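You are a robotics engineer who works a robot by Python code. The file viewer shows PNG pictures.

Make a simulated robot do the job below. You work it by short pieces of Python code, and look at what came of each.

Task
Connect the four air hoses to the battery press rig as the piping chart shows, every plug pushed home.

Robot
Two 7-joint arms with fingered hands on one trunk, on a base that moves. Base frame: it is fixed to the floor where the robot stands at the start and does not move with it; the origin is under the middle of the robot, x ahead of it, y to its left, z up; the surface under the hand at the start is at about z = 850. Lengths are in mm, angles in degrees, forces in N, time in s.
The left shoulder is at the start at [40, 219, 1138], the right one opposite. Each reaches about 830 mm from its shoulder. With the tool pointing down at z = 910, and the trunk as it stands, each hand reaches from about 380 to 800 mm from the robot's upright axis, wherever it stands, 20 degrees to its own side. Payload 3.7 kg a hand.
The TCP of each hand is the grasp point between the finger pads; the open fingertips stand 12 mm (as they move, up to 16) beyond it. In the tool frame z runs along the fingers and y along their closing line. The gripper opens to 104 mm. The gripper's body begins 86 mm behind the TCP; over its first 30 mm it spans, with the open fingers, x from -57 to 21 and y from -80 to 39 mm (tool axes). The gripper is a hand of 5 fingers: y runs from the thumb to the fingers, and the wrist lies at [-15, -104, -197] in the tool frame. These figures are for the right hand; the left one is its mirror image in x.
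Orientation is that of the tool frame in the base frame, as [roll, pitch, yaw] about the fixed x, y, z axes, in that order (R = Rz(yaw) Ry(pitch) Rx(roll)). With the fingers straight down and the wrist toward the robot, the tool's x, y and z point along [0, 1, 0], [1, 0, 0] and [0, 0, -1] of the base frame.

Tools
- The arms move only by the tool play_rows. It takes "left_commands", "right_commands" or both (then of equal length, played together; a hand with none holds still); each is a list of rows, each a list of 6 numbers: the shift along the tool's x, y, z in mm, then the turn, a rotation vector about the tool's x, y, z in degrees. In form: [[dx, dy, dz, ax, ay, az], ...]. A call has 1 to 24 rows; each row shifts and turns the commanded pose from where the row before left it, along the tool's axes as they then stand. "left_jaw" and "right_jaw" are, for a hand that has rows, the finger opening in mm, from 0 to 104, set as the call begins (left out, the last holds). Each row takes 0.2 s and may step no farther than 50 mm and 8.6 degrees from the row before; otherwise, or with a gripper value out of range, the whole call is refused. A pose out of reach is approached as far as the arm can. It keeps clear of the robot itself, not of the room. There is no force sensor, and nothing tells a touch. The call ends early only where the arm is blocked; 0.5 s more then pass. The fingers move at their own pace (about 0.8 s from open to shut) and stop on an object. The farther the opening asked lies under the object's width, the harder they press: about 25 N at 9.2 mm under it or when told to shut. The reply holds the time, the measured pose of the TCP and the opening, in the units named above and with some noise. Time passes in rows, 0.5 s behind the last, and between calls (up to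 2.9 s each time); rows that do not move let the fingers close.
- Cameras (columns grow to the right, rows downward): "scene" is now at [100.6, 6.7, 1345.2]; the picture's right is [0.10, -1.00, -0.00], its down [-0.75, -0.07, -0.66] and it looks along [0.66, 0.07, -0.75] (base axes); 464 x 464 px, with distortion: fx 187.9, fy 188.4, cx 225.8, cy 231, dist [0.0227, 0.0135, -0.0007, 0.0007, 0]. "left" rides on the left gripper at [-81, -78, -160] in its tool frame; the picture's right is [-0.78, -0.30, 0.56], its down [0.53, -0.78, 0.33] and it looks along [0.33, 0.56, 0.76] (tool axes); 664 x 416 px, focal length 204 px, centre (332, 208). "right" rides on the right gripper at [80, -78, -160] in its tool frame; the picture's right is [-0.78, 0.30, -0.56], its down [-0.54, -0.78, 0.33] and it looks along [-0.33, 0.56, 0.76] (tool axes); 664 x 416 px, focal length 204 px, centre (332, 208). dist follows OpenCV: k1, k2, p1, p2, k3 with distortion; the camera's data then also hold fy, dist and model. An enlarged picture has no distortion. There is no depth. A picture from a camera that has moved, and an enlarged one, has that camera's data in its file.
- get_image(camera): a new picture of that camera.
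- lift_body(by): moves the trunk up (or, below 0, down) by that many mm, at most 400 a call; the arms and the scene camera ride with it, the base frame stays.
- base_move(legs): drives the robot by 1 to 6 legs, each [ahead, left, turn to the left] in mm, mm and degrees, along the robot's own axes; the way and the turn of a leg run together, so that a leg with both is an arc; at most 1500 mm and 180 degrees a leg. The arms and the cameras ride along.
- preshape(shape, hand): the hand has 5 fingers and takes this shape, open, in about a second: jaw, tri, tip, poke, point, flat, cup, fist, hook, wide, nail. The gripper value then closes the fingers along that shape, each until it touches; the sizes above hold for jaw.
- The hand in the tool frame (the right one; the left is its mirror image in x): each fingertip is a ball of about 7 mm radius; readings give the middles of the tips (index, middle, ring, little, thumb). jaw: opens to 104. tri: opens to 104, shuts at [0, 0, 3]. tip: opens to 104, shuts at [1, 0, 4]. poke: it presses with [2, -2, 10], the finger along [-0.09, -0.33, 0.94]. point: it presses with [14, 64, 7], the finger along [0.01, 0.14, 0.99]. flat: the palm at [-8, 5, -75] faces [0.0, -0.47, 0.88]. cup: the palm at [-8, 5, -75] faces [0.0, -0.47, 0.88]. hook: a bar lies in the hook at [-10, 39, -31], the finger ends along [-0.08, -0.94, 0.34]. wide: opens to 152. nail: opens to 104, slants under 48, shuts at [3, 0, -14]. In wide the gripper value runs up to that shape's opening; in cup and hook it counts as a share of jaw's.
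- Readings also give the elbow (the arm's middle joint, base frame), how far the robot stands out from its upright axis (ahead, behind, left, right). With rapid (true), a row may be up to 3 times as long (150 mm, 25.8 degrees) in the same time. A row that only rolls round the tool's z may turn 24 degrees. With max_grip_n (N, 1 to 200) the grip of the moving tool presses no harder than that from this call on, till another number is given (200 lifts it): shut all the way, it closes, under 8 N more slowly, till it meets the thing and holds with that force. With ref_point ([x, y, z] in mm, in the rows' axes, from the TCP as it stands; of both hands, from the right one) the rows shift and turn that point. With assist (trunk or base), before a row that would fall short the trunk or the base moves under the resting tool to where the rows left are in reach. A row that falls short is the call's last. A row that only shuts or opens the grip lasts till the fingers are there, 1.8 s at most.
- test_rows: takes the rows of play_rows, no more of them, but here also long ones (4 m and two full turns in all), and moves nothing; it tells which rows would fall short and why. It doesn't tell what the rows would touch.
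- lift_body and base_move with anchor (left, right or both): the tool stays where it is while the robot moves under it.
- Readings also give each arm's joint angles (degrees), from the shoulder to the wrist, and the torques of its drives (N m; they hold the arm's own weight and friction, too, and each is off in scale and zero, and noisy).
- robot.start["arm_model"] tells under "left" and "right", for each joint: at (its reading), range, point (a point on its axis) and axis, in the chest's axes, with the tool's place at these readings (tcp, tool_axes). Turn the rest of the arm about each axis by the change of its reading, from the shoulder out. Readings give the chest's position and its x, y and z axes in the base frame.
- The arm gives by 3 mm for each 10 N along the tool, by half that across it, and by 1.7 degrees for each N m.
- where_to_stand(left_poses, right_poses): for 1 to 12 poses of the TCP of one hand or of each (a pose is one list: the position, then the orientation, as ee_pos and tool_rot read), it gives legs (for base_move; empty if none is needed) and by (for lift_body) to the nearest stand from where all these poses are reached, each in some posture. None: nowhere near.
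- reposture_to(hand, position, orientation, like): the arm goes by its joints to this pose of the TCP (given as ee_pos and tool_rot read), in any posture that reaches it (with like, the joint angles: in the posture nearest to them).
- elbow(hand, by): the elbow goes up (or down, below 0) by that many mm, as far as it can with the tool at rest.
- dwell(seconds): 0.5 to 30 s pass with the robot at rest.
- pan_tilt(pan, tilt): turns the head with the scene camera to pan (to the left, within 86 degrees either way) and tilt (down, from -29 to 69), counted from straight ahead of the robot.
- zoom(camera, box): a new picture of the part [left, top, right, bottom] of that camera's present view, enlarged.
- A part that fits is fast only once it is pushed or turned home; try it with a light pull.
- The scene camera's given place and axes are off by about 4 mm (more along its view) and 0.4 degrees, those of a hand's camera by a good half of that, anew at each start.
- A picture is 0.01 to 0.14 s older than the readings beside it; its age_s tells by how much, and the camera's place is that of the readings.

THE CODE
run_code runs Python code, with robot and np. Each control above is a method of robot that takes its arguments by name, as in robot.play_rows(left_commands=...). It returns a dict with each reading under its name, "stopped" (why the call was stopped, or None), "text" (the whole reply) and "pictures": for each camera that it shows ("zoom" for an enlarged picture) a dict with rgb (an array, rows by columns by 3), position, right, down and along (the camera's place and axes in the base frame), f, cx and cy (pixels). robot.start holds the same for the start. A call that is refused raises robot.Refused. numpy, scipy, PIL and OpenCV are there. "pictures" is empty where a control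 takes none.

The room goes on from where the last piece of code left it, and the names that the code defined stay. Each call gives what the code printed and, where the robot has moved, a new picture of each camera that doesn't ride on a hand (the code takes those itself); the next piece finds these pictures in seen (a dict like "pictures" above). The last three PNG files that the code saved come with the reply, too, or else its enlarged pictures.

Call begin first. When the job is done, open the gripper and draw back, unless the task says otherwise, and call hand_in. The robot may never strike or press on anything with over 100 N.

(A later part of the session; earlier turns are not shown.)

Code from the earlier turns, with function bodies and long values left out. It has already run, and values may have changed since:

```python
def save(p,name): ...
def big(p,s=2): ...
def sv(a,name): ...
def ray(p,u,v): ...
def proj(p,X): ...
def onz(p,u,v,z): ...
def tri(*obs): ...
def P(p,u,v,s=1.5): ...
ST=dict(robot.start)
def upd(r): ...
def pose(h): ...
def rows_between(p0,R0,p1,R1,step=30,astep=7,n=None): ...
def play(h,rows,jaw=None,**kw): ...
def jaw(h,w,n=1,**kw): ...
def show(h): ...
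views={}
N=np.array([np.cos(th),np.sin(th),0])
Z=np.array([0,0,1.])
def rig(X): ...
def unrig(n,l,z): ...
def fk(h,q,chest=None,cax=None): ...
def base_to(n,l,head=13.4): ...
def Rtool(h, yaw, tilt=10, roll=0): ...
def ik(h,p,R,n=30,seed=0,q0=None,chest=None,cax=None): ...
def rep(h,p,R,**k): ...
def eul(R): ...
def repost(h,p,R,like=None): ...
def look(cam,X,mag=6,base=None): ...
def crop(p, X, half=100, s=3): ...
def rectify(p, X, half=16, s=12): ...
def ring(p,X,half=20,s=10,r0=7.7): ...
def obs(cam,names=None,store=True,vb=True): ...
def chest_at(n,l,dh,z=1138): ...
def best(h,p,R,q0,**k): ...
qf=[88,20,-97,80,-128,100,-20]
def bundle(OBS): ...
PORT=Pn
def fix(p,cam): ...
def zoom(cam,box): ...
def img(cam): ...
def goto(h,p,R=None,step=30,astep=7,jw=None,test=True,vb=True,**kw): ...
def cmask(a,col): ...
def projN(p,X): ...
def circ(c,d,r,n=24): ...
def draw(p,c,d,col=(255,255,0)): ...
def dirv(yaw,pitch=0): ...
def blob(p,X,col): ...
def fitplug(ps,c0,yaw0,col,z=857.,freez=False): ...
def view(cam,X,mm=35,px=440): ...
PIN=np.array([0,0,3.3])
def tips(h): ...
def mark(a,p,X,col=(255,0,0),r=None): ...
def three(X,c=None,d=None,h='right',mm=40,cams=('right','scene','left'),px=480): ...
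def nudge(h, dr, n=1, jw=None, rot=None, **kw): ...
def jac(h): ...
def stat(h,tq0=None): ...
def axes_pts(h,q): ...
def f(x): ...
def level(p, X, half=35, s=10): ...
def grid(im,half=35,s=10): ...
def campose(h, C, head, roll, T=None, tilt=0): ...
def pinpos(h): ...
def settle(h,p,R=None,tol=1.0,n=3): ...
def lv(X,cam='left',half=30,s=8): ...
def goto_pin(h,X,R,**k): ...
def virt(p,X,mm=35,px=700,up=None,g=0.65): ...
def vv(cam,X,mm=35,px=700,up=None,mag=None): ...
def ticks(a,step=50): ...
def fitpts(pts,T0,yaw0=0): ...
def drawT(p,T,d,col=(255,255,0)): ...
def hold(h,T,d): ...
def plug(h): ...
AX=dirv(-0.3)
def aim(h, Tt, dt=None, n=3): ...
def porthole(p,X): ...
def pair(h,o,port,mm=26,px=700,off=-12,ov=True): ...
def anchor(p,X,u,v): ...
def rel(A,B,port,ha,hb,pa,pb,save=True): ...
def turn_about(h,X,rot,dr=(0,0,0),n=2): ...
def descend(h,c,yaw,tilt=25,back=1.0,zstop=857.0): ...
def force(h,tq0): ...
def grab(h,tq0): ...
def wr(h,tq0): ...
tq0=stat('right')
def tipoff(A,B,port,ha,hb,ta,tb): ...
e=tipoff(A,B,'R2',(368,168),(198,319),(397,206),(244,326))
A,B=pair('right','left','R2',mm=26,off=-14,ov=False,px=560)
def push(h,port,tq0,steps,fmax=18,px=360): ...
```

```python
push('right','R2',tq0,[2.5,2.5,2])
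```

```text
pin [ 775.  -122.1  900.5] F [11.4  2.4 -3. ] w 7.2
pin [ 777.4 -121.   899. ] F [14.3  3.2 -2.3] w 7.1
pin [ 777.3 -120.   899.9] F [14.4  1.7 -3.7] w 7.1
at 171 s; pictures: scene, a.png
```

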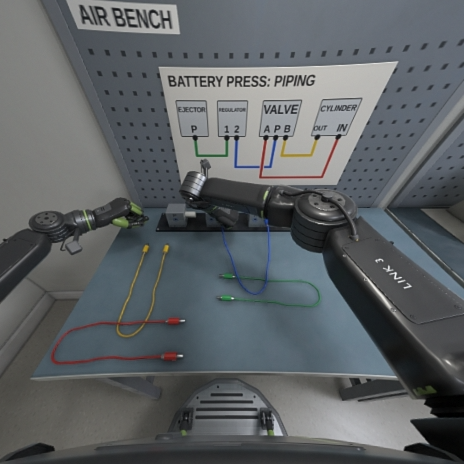

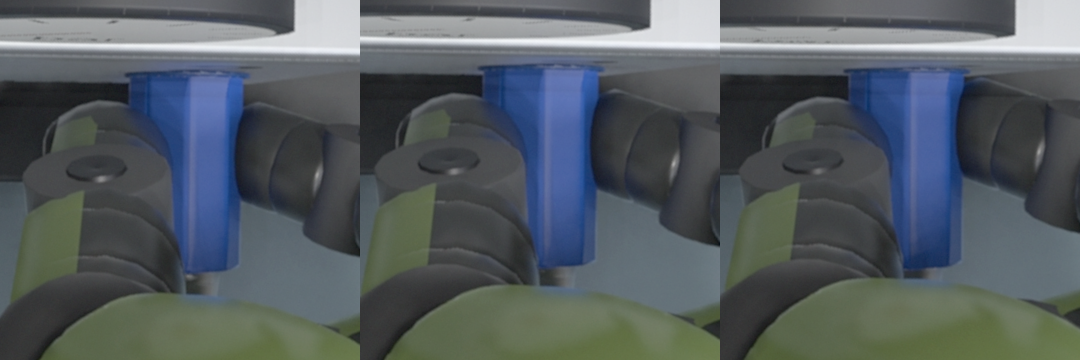

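```python
def finish(h,port,tq0,other=None,opening=26,out=((-8,0,22),(-25,0,35))):
    ims=[]
    nudge(h,(-7,0,0),n=2)
    for i in range(8):
        F=force(h,tq0)
        if F[0]<-3.5: break
        nudge(h,(-2.5,0,0))
    print('pull',force(h,tq0).round(1),'pin',rig(pinpos(h)).round(1)); ims.append(vv(h,PORT[port]-N*14,24,400,up=N)['rgb'])
    nudge(h,(3.5,0,0)); jaw(h,opening,n=2); print('released',force(h,tq0).round(1))
    for o in out: nudge(h,o,n=3)
    ims.append(vv(h,PORT[port]-N*14,24,400,up=N)['rgb'])
    if other: ims.append(vv(other,PORT[port]-N*14,30,400)['rgb'])
    sv(np.hstack(ims),'a.png')
finish('right','R2',tq0,'left')
goto_pin('right',unrig(640,-330,990),Rtool('right',80,25),step=20)
sv(big(zoom('scene',[40,190,380,400]),2),'b.png')
```

```text
pull [-6.4 -0.9  0.3] pin [ 774.9 -120.6  900.2]
released [0.  0.4 0.1]
right at [ 638.61 -327.41  994.8 ] err [-1.1  4.   1.8] ang 0.5 w 26.1 q [ 103.   67.  -98.  125. -113.   57.  -96.]
at 181 s; pictures: scene, a.png, b.png
```

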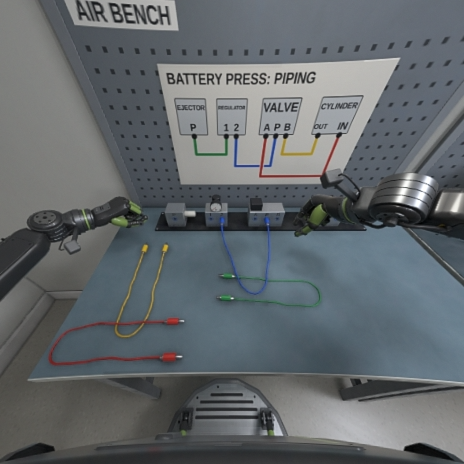

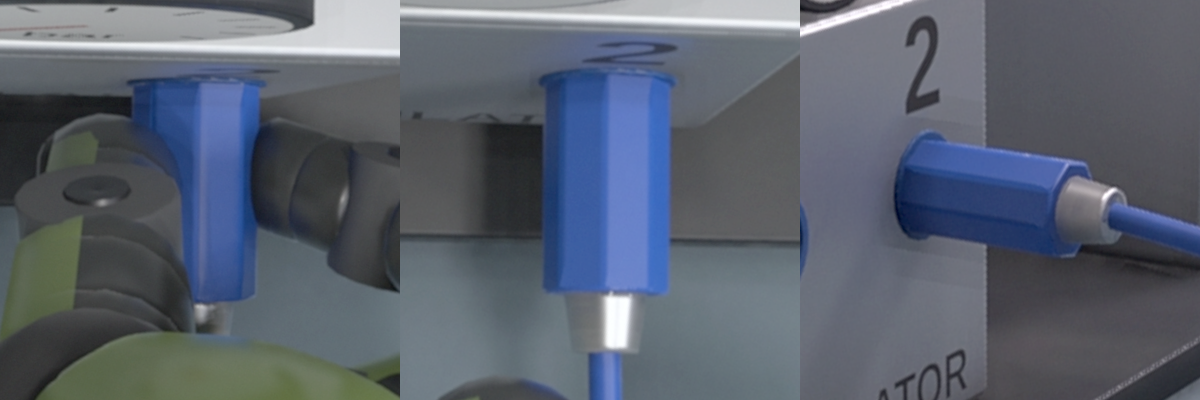

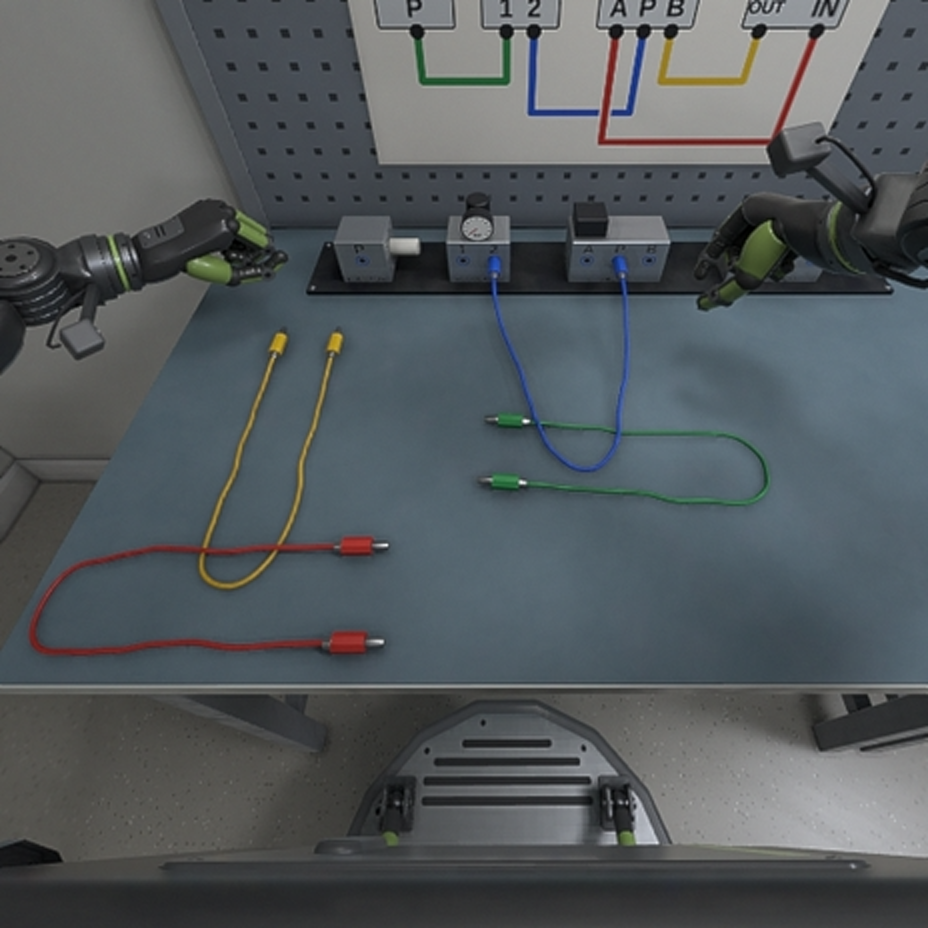

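```python
S=img('scene'); Zs=zoom('scene',[40,190,380,400])
PL={}
for nm,(u,v),col,y0 in [('g1',(511,421),'g',88),('g2',(505,483),'g',88),('r1',(356,546),'r',-90),('r2',(348,642),'r',-90),('y1',(278,344),'y',0),('y2',(334,344),'y',0)]:
    c0=onz(Zs,u/2,v/2,857); print(nm,end=' '); PL[nm]=fitplug([view('scene',c0)],c0,y0,col)
print('corner',rig(onz(Zs,15/2,480/2,0)))
v=views[(60,45)]; print('left bench',rig(onz(*P(v,808-696,286),850)),rig(onz(*P(v,870-696,365),850)),rig(onz(*P(v,700-696,480),850)))
qp=[88,30,-97,100,-135,55,-90]
for b in [(170,-135,0,1138),(100,-60,0,1138),(60,-60,0,1138),(170,-60,0,1138),(120,-60,-15,1138),(170,-100,20,1138),(150,-80,25,1138),(60,-100,20,1138)]:
    k=chest_at(*b); print(b)
    print('   g',[best('right',PL[g][0],Rtool('right',88,25),qp,**k) for g in ('g1','g2')])
    print('   p',[best('right',PORT[n]-15*N,Rtool('right',0,25,ro),qf,**k) for n,ro in (('R1',0),('EP',15))])
```

```text
g1 plug ['scene'] [ 575.83 -139.29  857.  ] yaw 85.3 rms 0.22 bias [-0.09]
g2 plug ['scene'] [ 508.04 -133.68  857.  ] yaw 85.7 rms 0.19 bias [-0.05]
r1 plug ['scene'] [449.04  -1.33 857.  ] yaw -90.1 rms 0.19 bias [-0.21]
r2 plug ['scene'] [375.55  -8.74 857.  ] yaw -90.5 rms 0.17 bias [-0.19]
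y1 plug ['scene'] [683.23 139.11 857.  ] yaw 1.6 rms 0.68 bias [-0.88]
y2 plug ['scene'] [683.48  71.28 857.  ] yaw -0.4 rms 0.77 bias [-1.1]
corner [ 930.48 1178.64    0.  ]
left bench [  90.31 1096.15  850.  ] [ 98.81 638.12 850.  ] [-190.7   571.04  850.  ]
(170, -135, 0, 1138)
   g [([70, 36, -93, 127, -153, 71, -70], 11), ([74, 33, -103, 139, -159, 81, -56], 5)]
   p [None, None]
(100, -60, 0, 1138)
   g [([63, 47, -80, 118, -143, 59, -91], 21), ([55, 50, -77, 131, -151, 67, -85], 12)]
   p [None, None]
(60, -60, 0, 1138)
   g [([68, 44, -83, 109, -138, 54, -95], 25), ([60, 48, -79, 123, -146, 62, -88], 17)]
   p [None, None]
(170, -60, 0, 1138)
   g [([54, 51, -75, 132, -151, 67, -87], 11), ([46, 52, -74, 144, -159, 76, -82], 0)]
   p [([93, -9, -113, 54, -109, 97, -18], 13), None]
(120, -60, -15, 1138)
   g [([71, 30, -88, 109, -139, 55, -95], 25), ([65, 34, -86, 124, -147, 63, -89], 17)]
   p [None, None]
(170, -100, 20, 1138)
   g [None, None]
   p [([101, 12, -122, 74, -99, 98, -2], 16), ([94, -1, -110, 53, -100, 93, -5], 21)]
(150, -80, 25, 1138)
   g [None, None]
   p [([102, 22, -123, 79, -101, 98, -2], 17), ([96, 10, -113, 61, -100, 92, -2], 22)]
(60, -100, 20, 1138)
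   g [([50, 65, -67, 124, -147, 61, -83], 16), ([43, 65, -65, 137, -155, 70, -75], 7)]
   p [([88, 1, -110, 30, -115, 94, -32], 21), None]
at 181 s; pictures: 642_zoom.png, 644_zoom.png, 646_zoom.png
```

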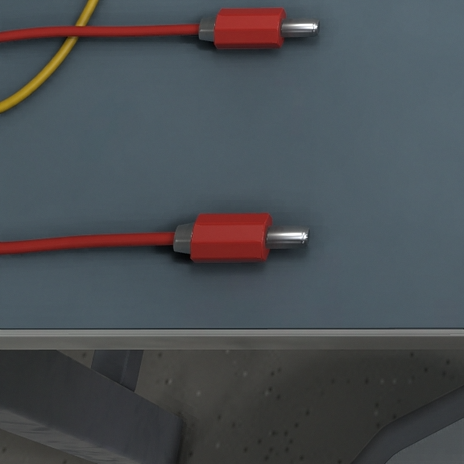

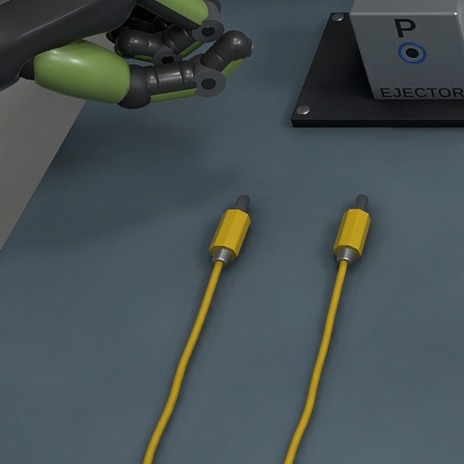

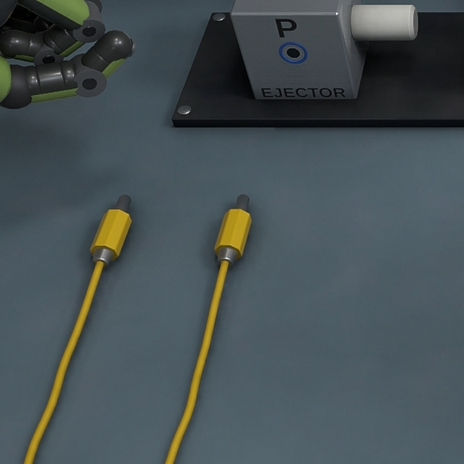

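```python
nudge('left',(0,0,60),n=3)
upd(robot.base_move(legs=[[-105,10,0],[0,0,20]])); print(ST['robot x, y, heading'],rig(np.array(ST['chest position'])),ST['stands out'])
upd(robot.pan_tilt(pan=-20,tilt=45))
print(rig(pose('right')[0]),rig(pose('left')[0]))
g1=PL['g1'][0]
goto_pin('right',g1+unrig(0,-45,75),Rtool('right',86,25),step=20)
p,R=campose('left',unrig(500,160,1000),-55,42,g1); goto('left',p,R)
A=view('right',g1); B=view('scene',g1); ims=[]; cs=[]
for p in (A,B):
    c,y=fitplug([p],g1,86,'g'); ims.append(draw(p,c,dirv(y))); cs.append((c,y))
sv(np.hstack(ims),'a.png')
```

```text
[90.6, -105.2, 33.5] [  63.39 -123.14 1137.6 ] [605.0, 359.0, 557.0, 572.0]
[ 571.45 -140.25  993.8 ] [503.68 319.16 994.1 ]
right at [ 578.01 -184.37  937.  ] err [2.3 1.3 2. ] ang 0.5 w 26.1 q [  94.   73. -102.  130. -133.   60.  -77.]
tcp [661.  71. 933.] wrist [ 553.  251. 1010.] px [504. 167.]
left at [658.83  73.31 933.7 ] err [-2.2  2.   0.4] ang 0.2 w 0.0 q [ 60.  16. -49.  54. 121. -53. -75.]
plug ['right'] [ 578.09 -139.44  857.  ] yaw 85.0 rms 0.16 bias [-0.05]
plug ['scene'] [ 575.86 -139.11  857.  ] yaw 85.4 rms 0.22 bias [-0.18]
at 191 s; pictures: scene, a.png
```

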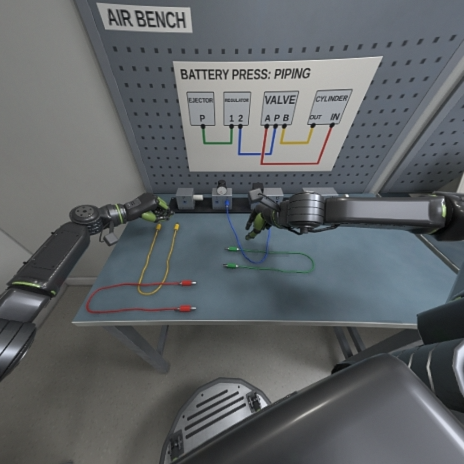

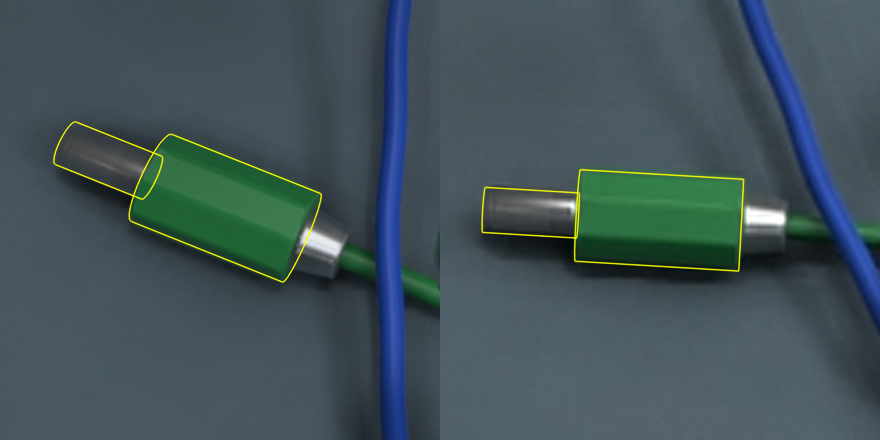

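```python
def descend(h,c,yaw,tilt=25,back=1.5,zstop=855.5):
    R=Rtool(h,yaw,tilt); d=dirv(yaw); tgt=c-d*back-R@PIN
    goto(h,tgt+Z*30,R,jw=28); goto(h,tgt+Z*11,R,step=8); settle(h,tgt+Z*10)
    tq0=stat(h)
    for i in range(11):
        e=rig(tgt-pose(h)[0]); z=pinpos(h)[2]; cor=np.clip(e[:2]*0.4,-1,1) if z>861 else (0,0)
        nudge(h,(cor[0],cor[1],-2 if z>862 else -1.5)); z=pinpos(h)[2]
        if (wr(h,tq0)>0.27 and force(h,tq0)[2]<-2 and z<864) or z<zstop: break
    stat(h,tq0); print('wr',wr(h,tq0).round(2),'steps',i); return tq0
g1=unrig(577.3,-139.3,857)
tq0=descend('right',g1,85.3)
ps=three(g1,g1,dirv(85.3),px=420)
```

```text
right at [ 575.05 -140.7   887.  ] err [-2.   1.5 -3. ] ang 0.3 w 27.4 q [  90.   62. -106.  127. -144.   62.  -63.]
right at [ 578.81 -144.78  871.5 ] err [ 1.7 -2.6  0.5] ang 0.6 w 27.4 q [  88.   62. -107.  126. -146.   59.  -64.]
pin [ 577.4 -141.3  867.7] w 27.4 idx [-0.3 21.2  3.9] th [  0.4 -22.1   3.5] tq [ 7.01 -0.34  6.73  1.05 -0.58 -0.01 -0.01] 
pin [ 576.5 -142.7  859.4] w 28.0 idx [-0.3 21.2  3.9] th [  0.4 -22.1   3.5] tq [ 5.67 -0.58  4.86  0.4  -0.3  -0.15 -0.07] F [ 1.8  2.5 -5.6]
wr 0.32 steps 4
at 197 s; pictures: scene, a.png
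```

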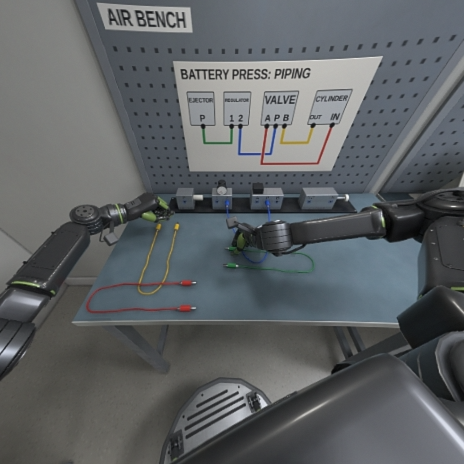

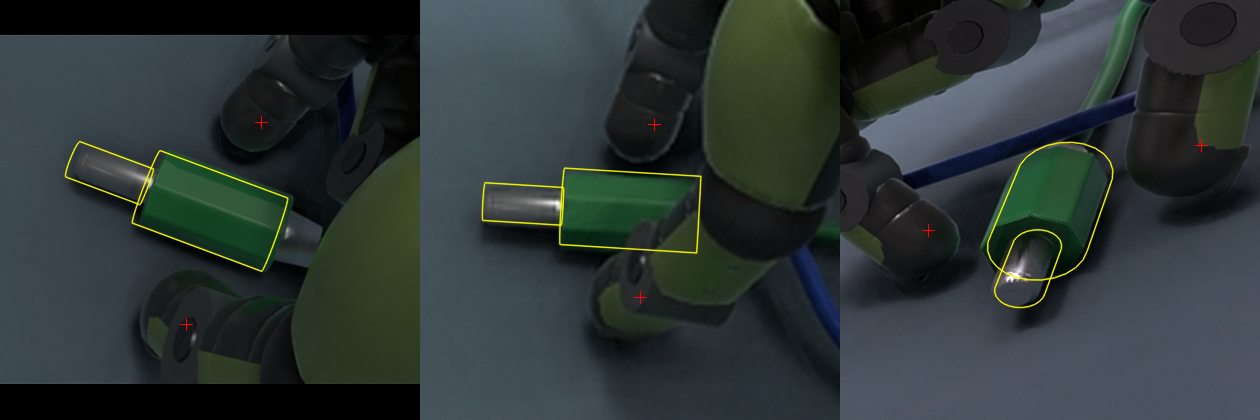

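```python
def grab(h,tq0,lift=30):
    jaw(h,0,max_grip_n=6); jaw(h,0,n=2,max_grip_n=25); stat(h,tq0)
    nudge(h,(0,0,lift),n=max(2,int(lift/6))); stat(h,tq0)
grab('right',tq0,lift=12)
goto('left',unrig(640,135,934))
goto_pin('right',unrig(590,-80,872),Rtool('right',80,25),step=10)
goto_pin('right',unrig(600,-80,905),Rtool('right',55,25),step=10,astep=5)
stat('right')
pin=pinpos('right'); ps=three(pin,px=420)
```

```text
pin [ 575.6 -140.4  858.7] w 11.2 idx [ 0.6 10.   2.5] th [ -0.1 -13.2   2. ] tq [ 6.36  0.69  5.39  0.33 -0.41  0.15 -0.16] F [ 0.9 -0.3 -2.7]
pin [ 575.  -139.8  868.3] w 11.1 idx [1.1 9.3 3.9] th [  1.1 -14.4   2.5] tq [ 7.13 -0.3   6.58  0.58 -0.48 -0.18 -0.1 ] F [ 0.8  1.2 -1.4]
left at [639.19 133.71 933.3 ] err [-0.8 -1.3 -0.7] ang 0.1 w 0.0 q [ 60.  22. -46.  53. 123. -60. -78.]
right at [591.44 -83.13 876.  ] err [ 1.7 -1.8  1. ] ang 0.3 w 10.2 q [  86.   48. -103.  119. -145.   69.  -55.]
right at [600.41 -80.43 910.2 ] err [1.2 0.7 2.2] ang 0.3 w 10.6 q [  87.   38.  -98.  116. -138.   95.  -36.]
pin [601.2 -79.3 907.2] w 10.6 idx [ 1.5 11.6  4.3] th [  1.7 -12.6   2.9] tq [ 9.56 -0.57  6.53  0.22 -0.57  0.23 -0.06]
at 205 s; pictures: scene, a.png
```

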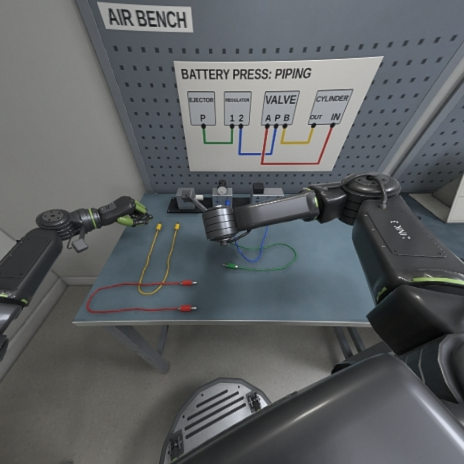

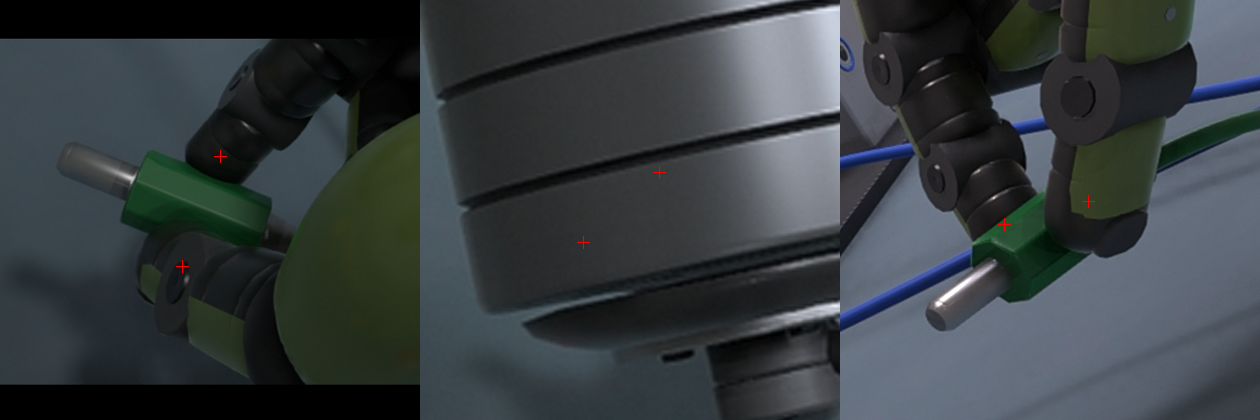

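```python
upd(robot.base_move(legs=[[100,0,0]])); print(rig(np.array(ST['chest position'])),rig(pose('left')[0])); stat('right')
goto_pin('right',PORT['R1']-62*N+Z*3,Rtool('right',0,25,0),step=15,astep=5)
stat('right')
def far(h,o,mm=42):
    X=pinpos(h)+N*20
    A=vv(h,X,mm,up=N); B=vv(o,X,mm); sv(np.hstack([A['rgb'],B['rgb']]),'a.png'); return A,B
A,B=far('right','left'); sv(big(img('left'),1.5),'b.png')
```

```text
[ 157.48  -88.5  1136.8 ] [729.7  171.46 934.8 ]
pin [692.1 -43.3 904.8] w 11.5 idx [1.8 9.7 3.9] th [  1.1 -14.4   1.9] tq [ 9.65  0.63  6.86  0.35 -0.63  0.26  0.01] 
right at [725.03 -80.72 905.2 ] err [ 0.1 -0.3  1.8] ang 0.4 w 12.6 q [ 102.   17. -118.   86. -100.  104.    5.]
pin [726.4 -80.7 902.2] w 12.6 idx [ 1.1 10.5  3. ] th [  2.1 -12.9   1.8] tq [10.96 -0.28  5.85 -2.01 -0.27  0.68 -0.01]
at 209 s; pictures: scene, a.png, b.png
```

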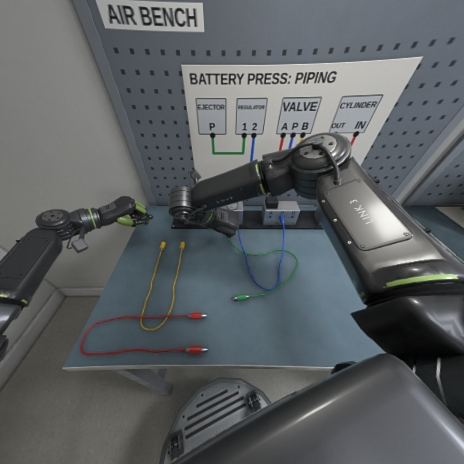

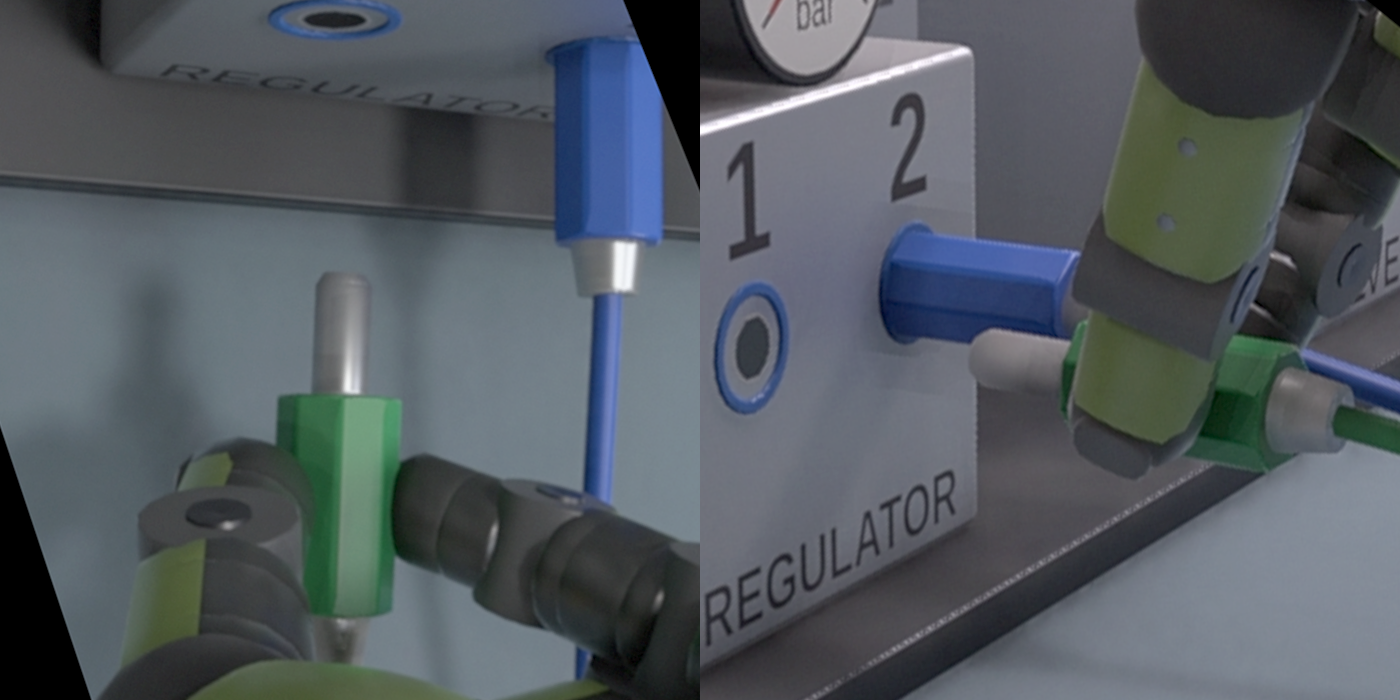

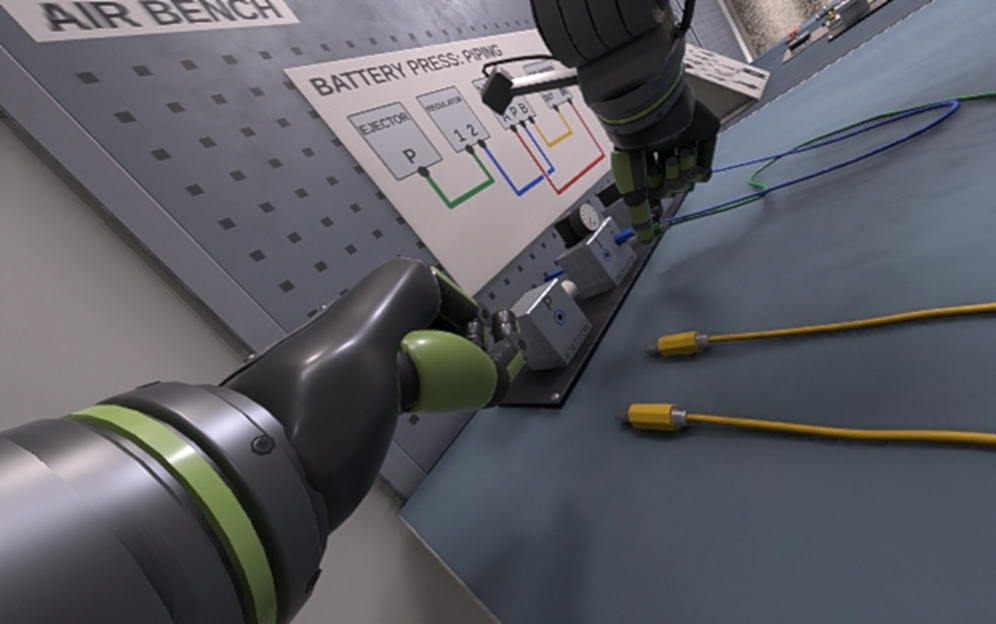

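```python
e,T,d=rel(A,B,'R1',(335,20),(52,347),[(0,343,275),(15,339,400),(41,333,614)],[(0,281,356),(41,585,407),(48,640,419)],save=False)
hold('right',T,d)
aim('right',PORT['R1']-AX*5,AX); tq0=stat('right')
A,B=pair('right','left','R1',mm=26,off=-14,ov=False)
```

```text
tip [755.8 -80.5 900.1] yaw -1.5 pitch 1.5 res [ 0.1  0.1  0.1 -0.2 -0.1  0.2 -0.3  0.   0.1  0.2  0.1 -0.1]
to hole [32.5  0.1 -2.7]
in hand (array([25.76, -0.39, 17.6 ]), array([0.92, 0.02, 0.4 ]))
tip now [783.4 -82.  896.9] dir [ 1. -0. -0.]
pin [754.1 -83.  899.9] w 12.6 idx [ 1.1 10.5  3. ] th [  2.1 -12.9   1.8] tq [11.85  0.55  5.34 -1.35 -0.33  0.52  0.01] 
right pred tip [367. 231.] port [350. 163.] | left pred tip [258. 337.] port [191. 326.] |
at 211 s; pictures: scene, a.png
```

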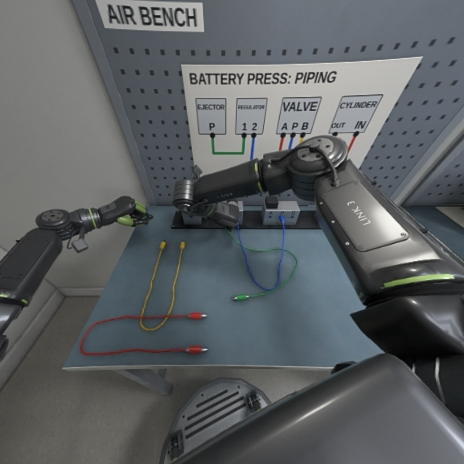

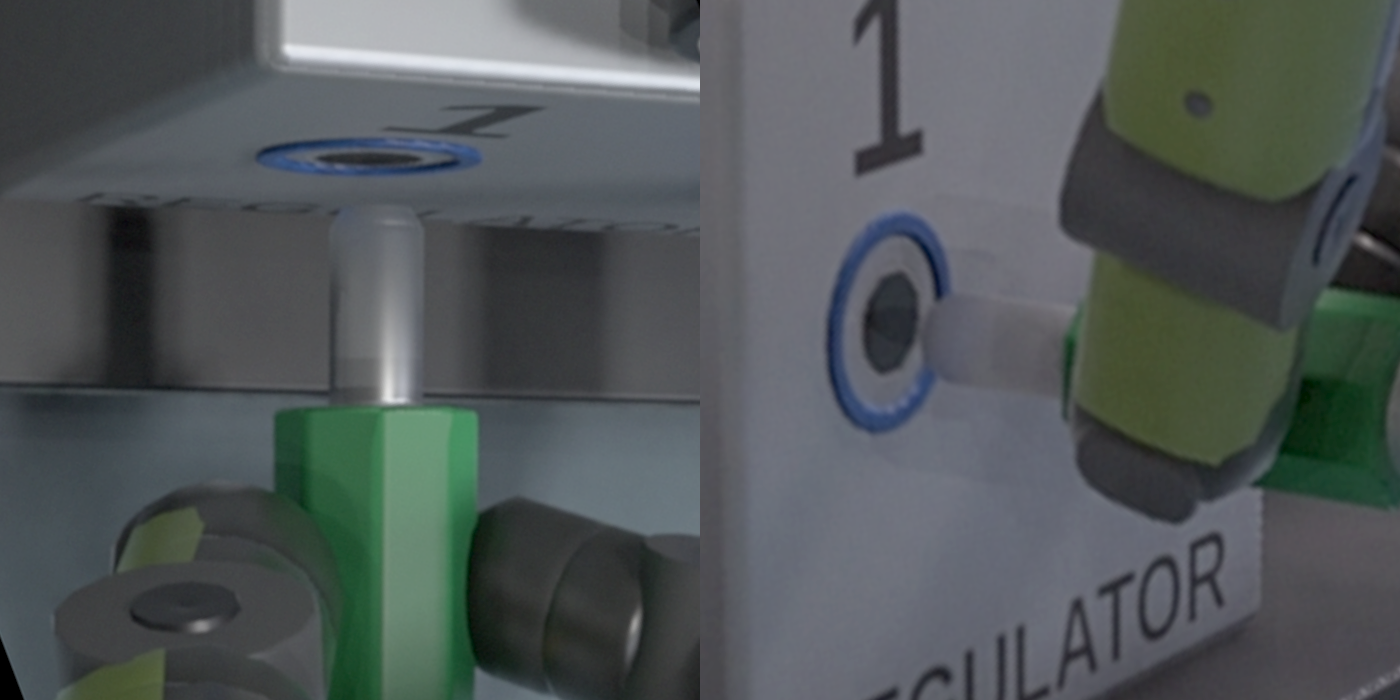

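```python
e=tipoff(A,B,'R1',(370,159),(191,322),(378,210),(243,338))
nudge('right',(e[0]-1.5,e[1]*0.8,e[2]*0.8)); stat('right',tq0)
A,B=pair('right','left','R1',mm=20,off=-10,ov=False,px=560)
```

```text
to hole [3.8 1.2 1. ] res [0.12 0.12]
pin [756.5 -81.1 900.2] w 12.5 idx [ 1.1 10.5  3. ] th [  0.5 -14.2   2.8] tq [11.62 -0.41  5.44 -1.98 -0.32  0.64 -0.07] F [-0.3 -0.   0.5]
right pred tip [275. 176.] port [280. 141.] | left pred tip [190. 270.] port [162. 262.] |
at 211 s; pictures: scene, a.png
```

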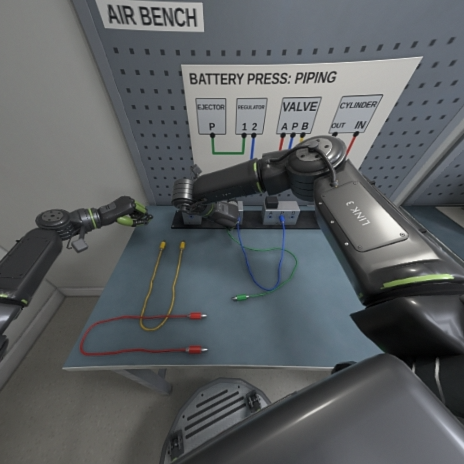

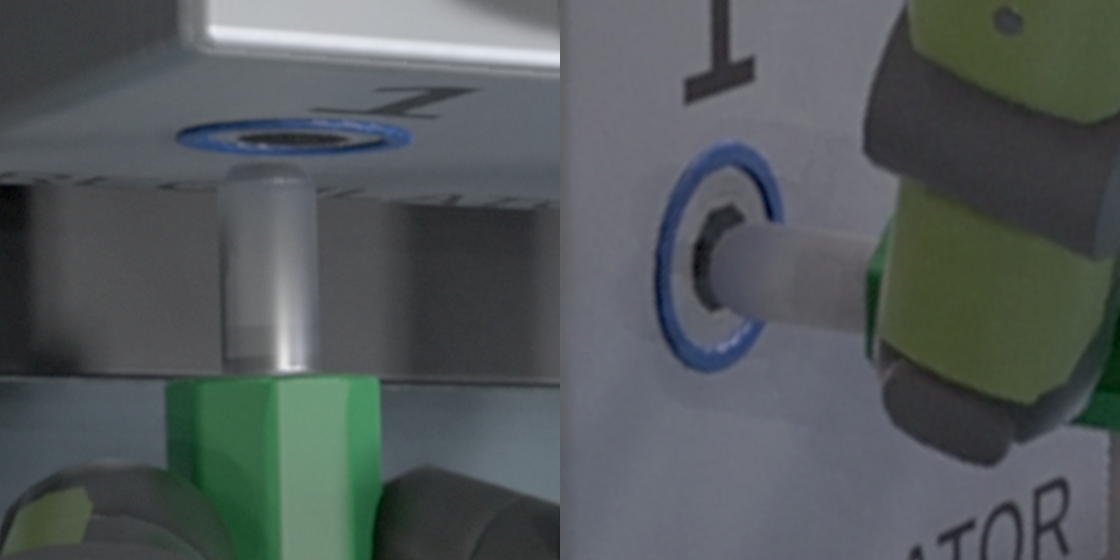

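```python
e=tipoff(A,B,'R1',(294,139),(160,257),(267,166),(172,267))
nudge('right',(e[0]-1.2,e[1]*0.8,e[2]*0.8)); stat('right',tq0)
A,B=pair('right','left','R1',mm=20,off=-10,ov=False,px=560)
```

```text
to hole [ 2.2 -2.   0. ] res [0.13 0.13]
pin [757.3 -81.8 900.4] w 12.5 idx [ 1.1 10.5  3. ] th [  0.5 -14.2   2.8] tq [11.41  0.65  5.16 -1.92 -0.37  0.51 -0.07] F [ 0.8 -0.5 -0.9]
right pred tip [285. 164.] port [280. 141.] | left pred tip [185. 264.] port [162. 262.] |
at 212 s; pictures: scene, a.png
```

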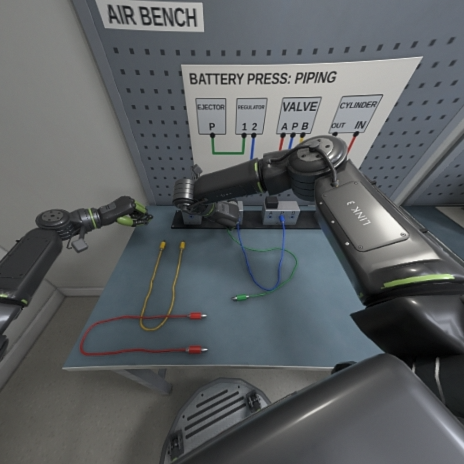

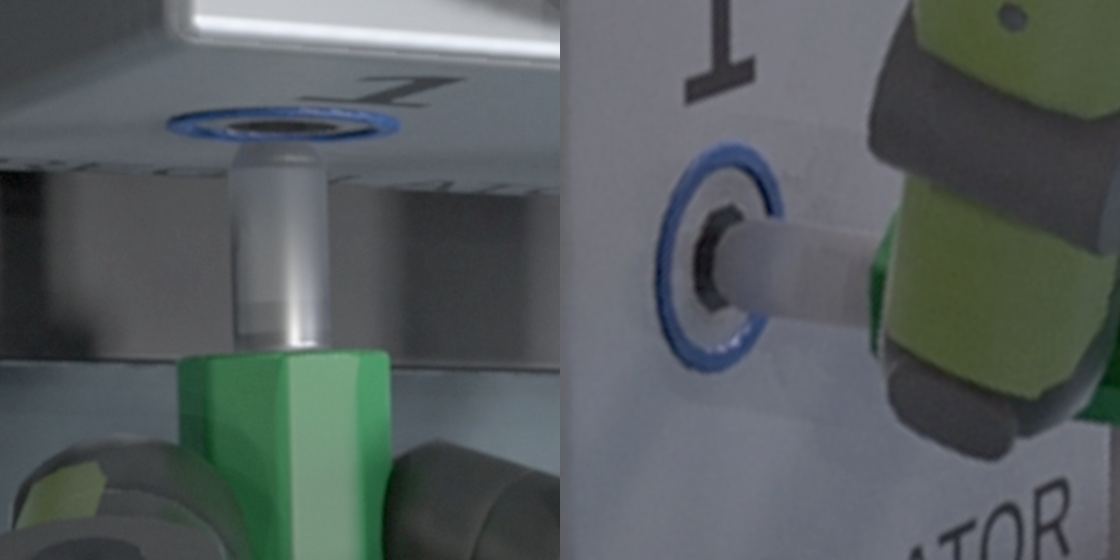

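```python
nudge('right',(5,-0.4,0.1),n=2); stat('right',tq0)
A,B=pair('right','left','R1',mm=20,off=-10,ov=False,px=480)
```

```text
pin [761.1 -81.9 899.7] w 12.5 idx [ 1.1 10.5  3. ] th [  0.5 -14.2   2.8] tq [11.6  -1.09  5.57 -1.95 -0.55  0.26 -0.05] F [ 1.   1.4 -0. ]
right pred tip [243.  97.] port [240. 121.] | left pred tip [122. 229.] port [139. 224.] |
at 213 s; pictures: scene, a.png
```

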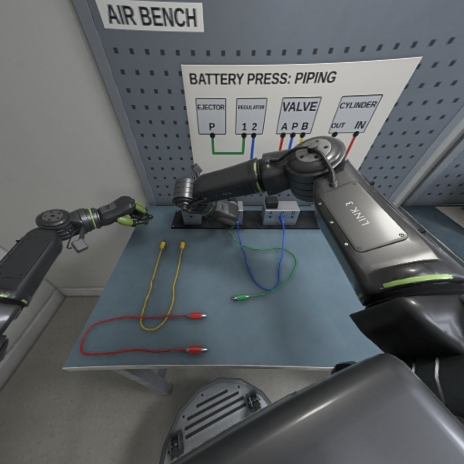

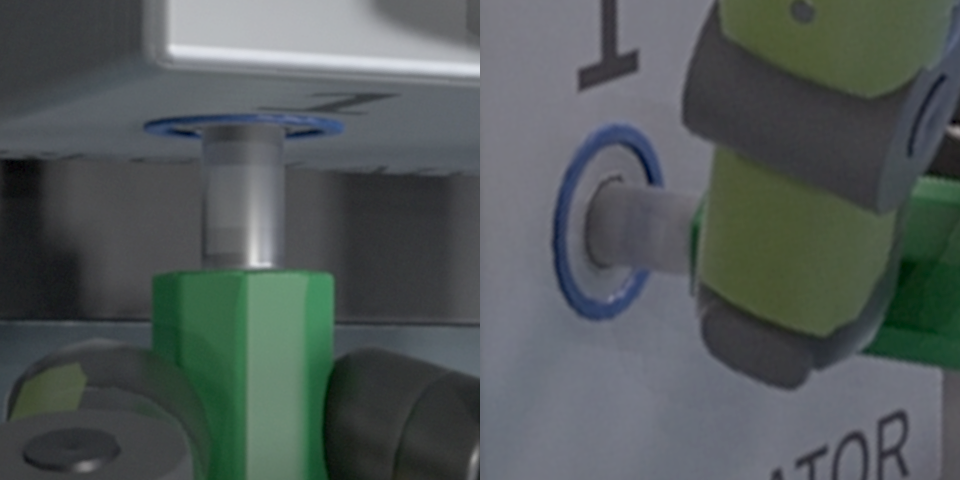

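```python
push('right','R1',tq0,[5,5,4,3,3,2])
```

```text
pin [764.5 -82.4 899.6] F [ 4.2  1.  -1. ] w 11.4
pin [768.8 -82.5 900.9] F [ 6.5  0.9 -0.8] w 9.7
pin [769.2 -83.3 900.4] F [10.5  1.1 -1.2] w 9.7
pin [771.2 -81.8 901.5] F [13.1  1.3 -1.6] w 9.7
pin [772.8 -81.4 901.5] F [15.4  1.4 -1.5] w 9.6
pin [776.9 -82.3 900.5] F [14.5  0.4 -2.4] w 9.3
at 216 s; pictures: scene, a.png
```

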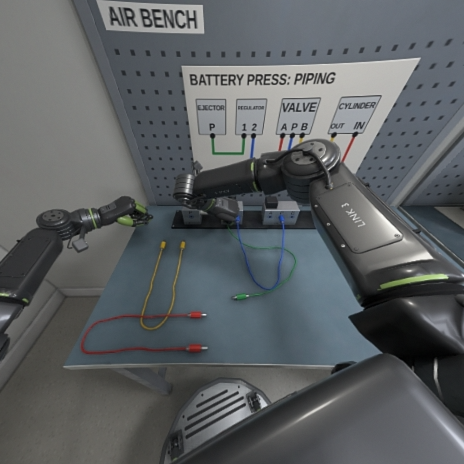

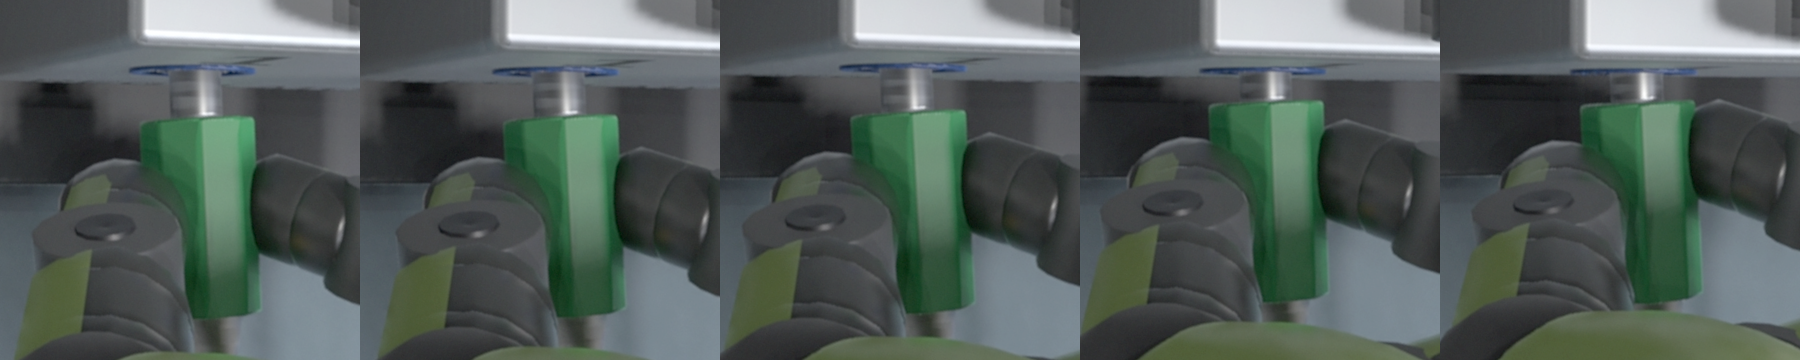

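```python
ims=[]
nudge('right',(-12,0,0),n=3); stat('right',tq0); ims.append(vv('right',PORT['R1']-N*16,26,400,up=N)['rgb'])
jaw('right',20,n=2); stat('right',tq0); ims.append(vv('right',PORT['R1']-N*16,26,400,up=N)['rgb'])
ims.append(vv('left',PORT['R1']-N*16,30,400)['rgb'])
sv(np.hstack(ims),'a.png')
```

```text
pin [773.7 -81.9 900.2] w 9.8 idx [ 1.3 10.8  4.2] th [ -2.  -11.7   1.7] tq [11.73  0.6   4.88 -2.03 -0.59  0.45  0.03] F [ 1.7 -0.4 -0.7]
pin [773.3 -82.4 900. ] w 19.0 idx [ 1.  16.8  3.8] th [  0.3 -18.5   3.3] tq [11.71 -0.22  5.03 -2.13 -0.41  0.55 -0.03] F [ 0.5 -0.1 -0. ]
at 219 s; pictures: scene, a.png
```

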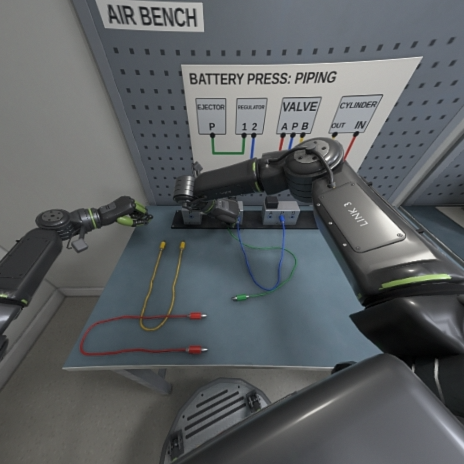

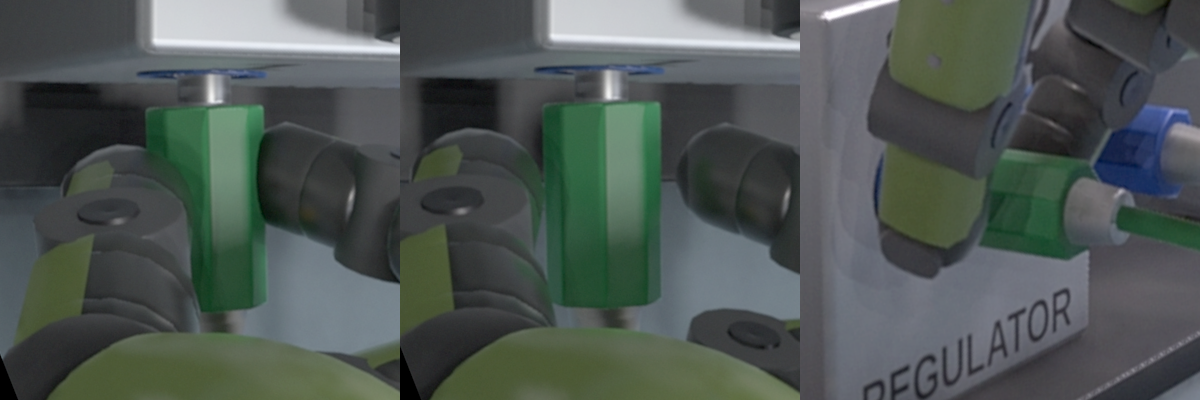

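```python
nudge('right',(-7.5,1.2,-1.5),n=2); tq0=stat('right')
jaw('right',0,max_grip_n=8); jaw('right',0,n=2,max_grip_n=200); stat('right',tq0)
push('right','R1',tq0,[0,5,4,3,3],fmax=19)
```

```text
pin [764.8 -81.9 898. ] w 19.1 idx [ 1.  16.8  3.8] th [  0.3 -18.5   3.3] tq [11.43 -1.02  5.3  -2.1  -0.32  0.57 -0.07] 
pin [766.1 -82.1 898.1] w 7.8 idx [ 1.7 10.1  4.4] th [  0.3 -12.3   2.3] tq [11.82 -0.97  5.52 -2.27 -0.45  0.53 -0.08] F [0.4 0.3 0.5]
pin [766.1 -82.1 898.1] F [0.3 0.3 0.6] w 7.7
pin [765.5 -81.7 899.6] F [ 6.4 -0.  -0.3] w 7.5
pin [766.1 -81.8 898.6] F [11.6  1.3 -0.7] w 7.4
pin [769.4 -80.9 898.7] F [14.   1.3 -1.2] w 7.3
pin [773.  -81.9 899.6] F [12.9  0.8 -1.3] w 7.3
at 224 s; pictures: scene, a.png
```

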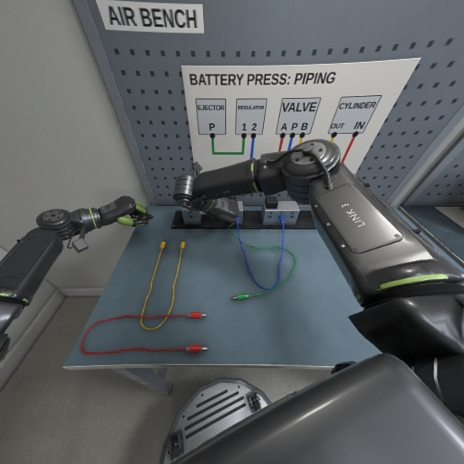

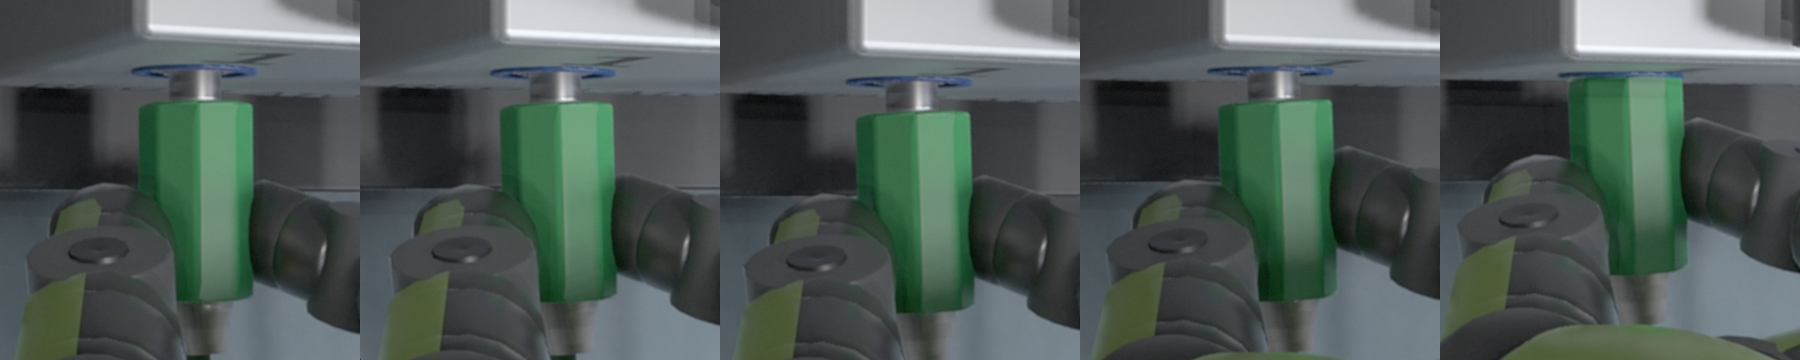

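```python
finish('right','R1',tq0,'left',opening=20,out=((-5,0,22),(-25,0,35)))
goto_pin('right',unrig(670,-150,960),Rtool('right',70,25),step=20)
upd(robot.base_move(legs=[[-135,0,0]])); print(rig(np.array(ST['chest position'])),rig(pose('left')[0]),rig(pose('right')[0]))
Zs=zoom('scene',[60,190,360,360]); sv(big(Zs,2),'b.png')
```

```text
pull [-5.1  0.8  2.3] pin [769.8 -80.7 898.3]
released [ 0.8 -0.6 -0.7]
right at [ 670.15 -151.43  964.  ] err [ 0.6 -0.1  1. ] ang 0.4 w 20.5 q [ 120.   63. -124.  134. -131.   71.  -52.]
[  29.37 -135.19 1134.  ] [604.28 125.27 935.1 ] [ 544.61 -197.28  964.7 ]
at 234 s; pictures: scene, a.png, b.png
```

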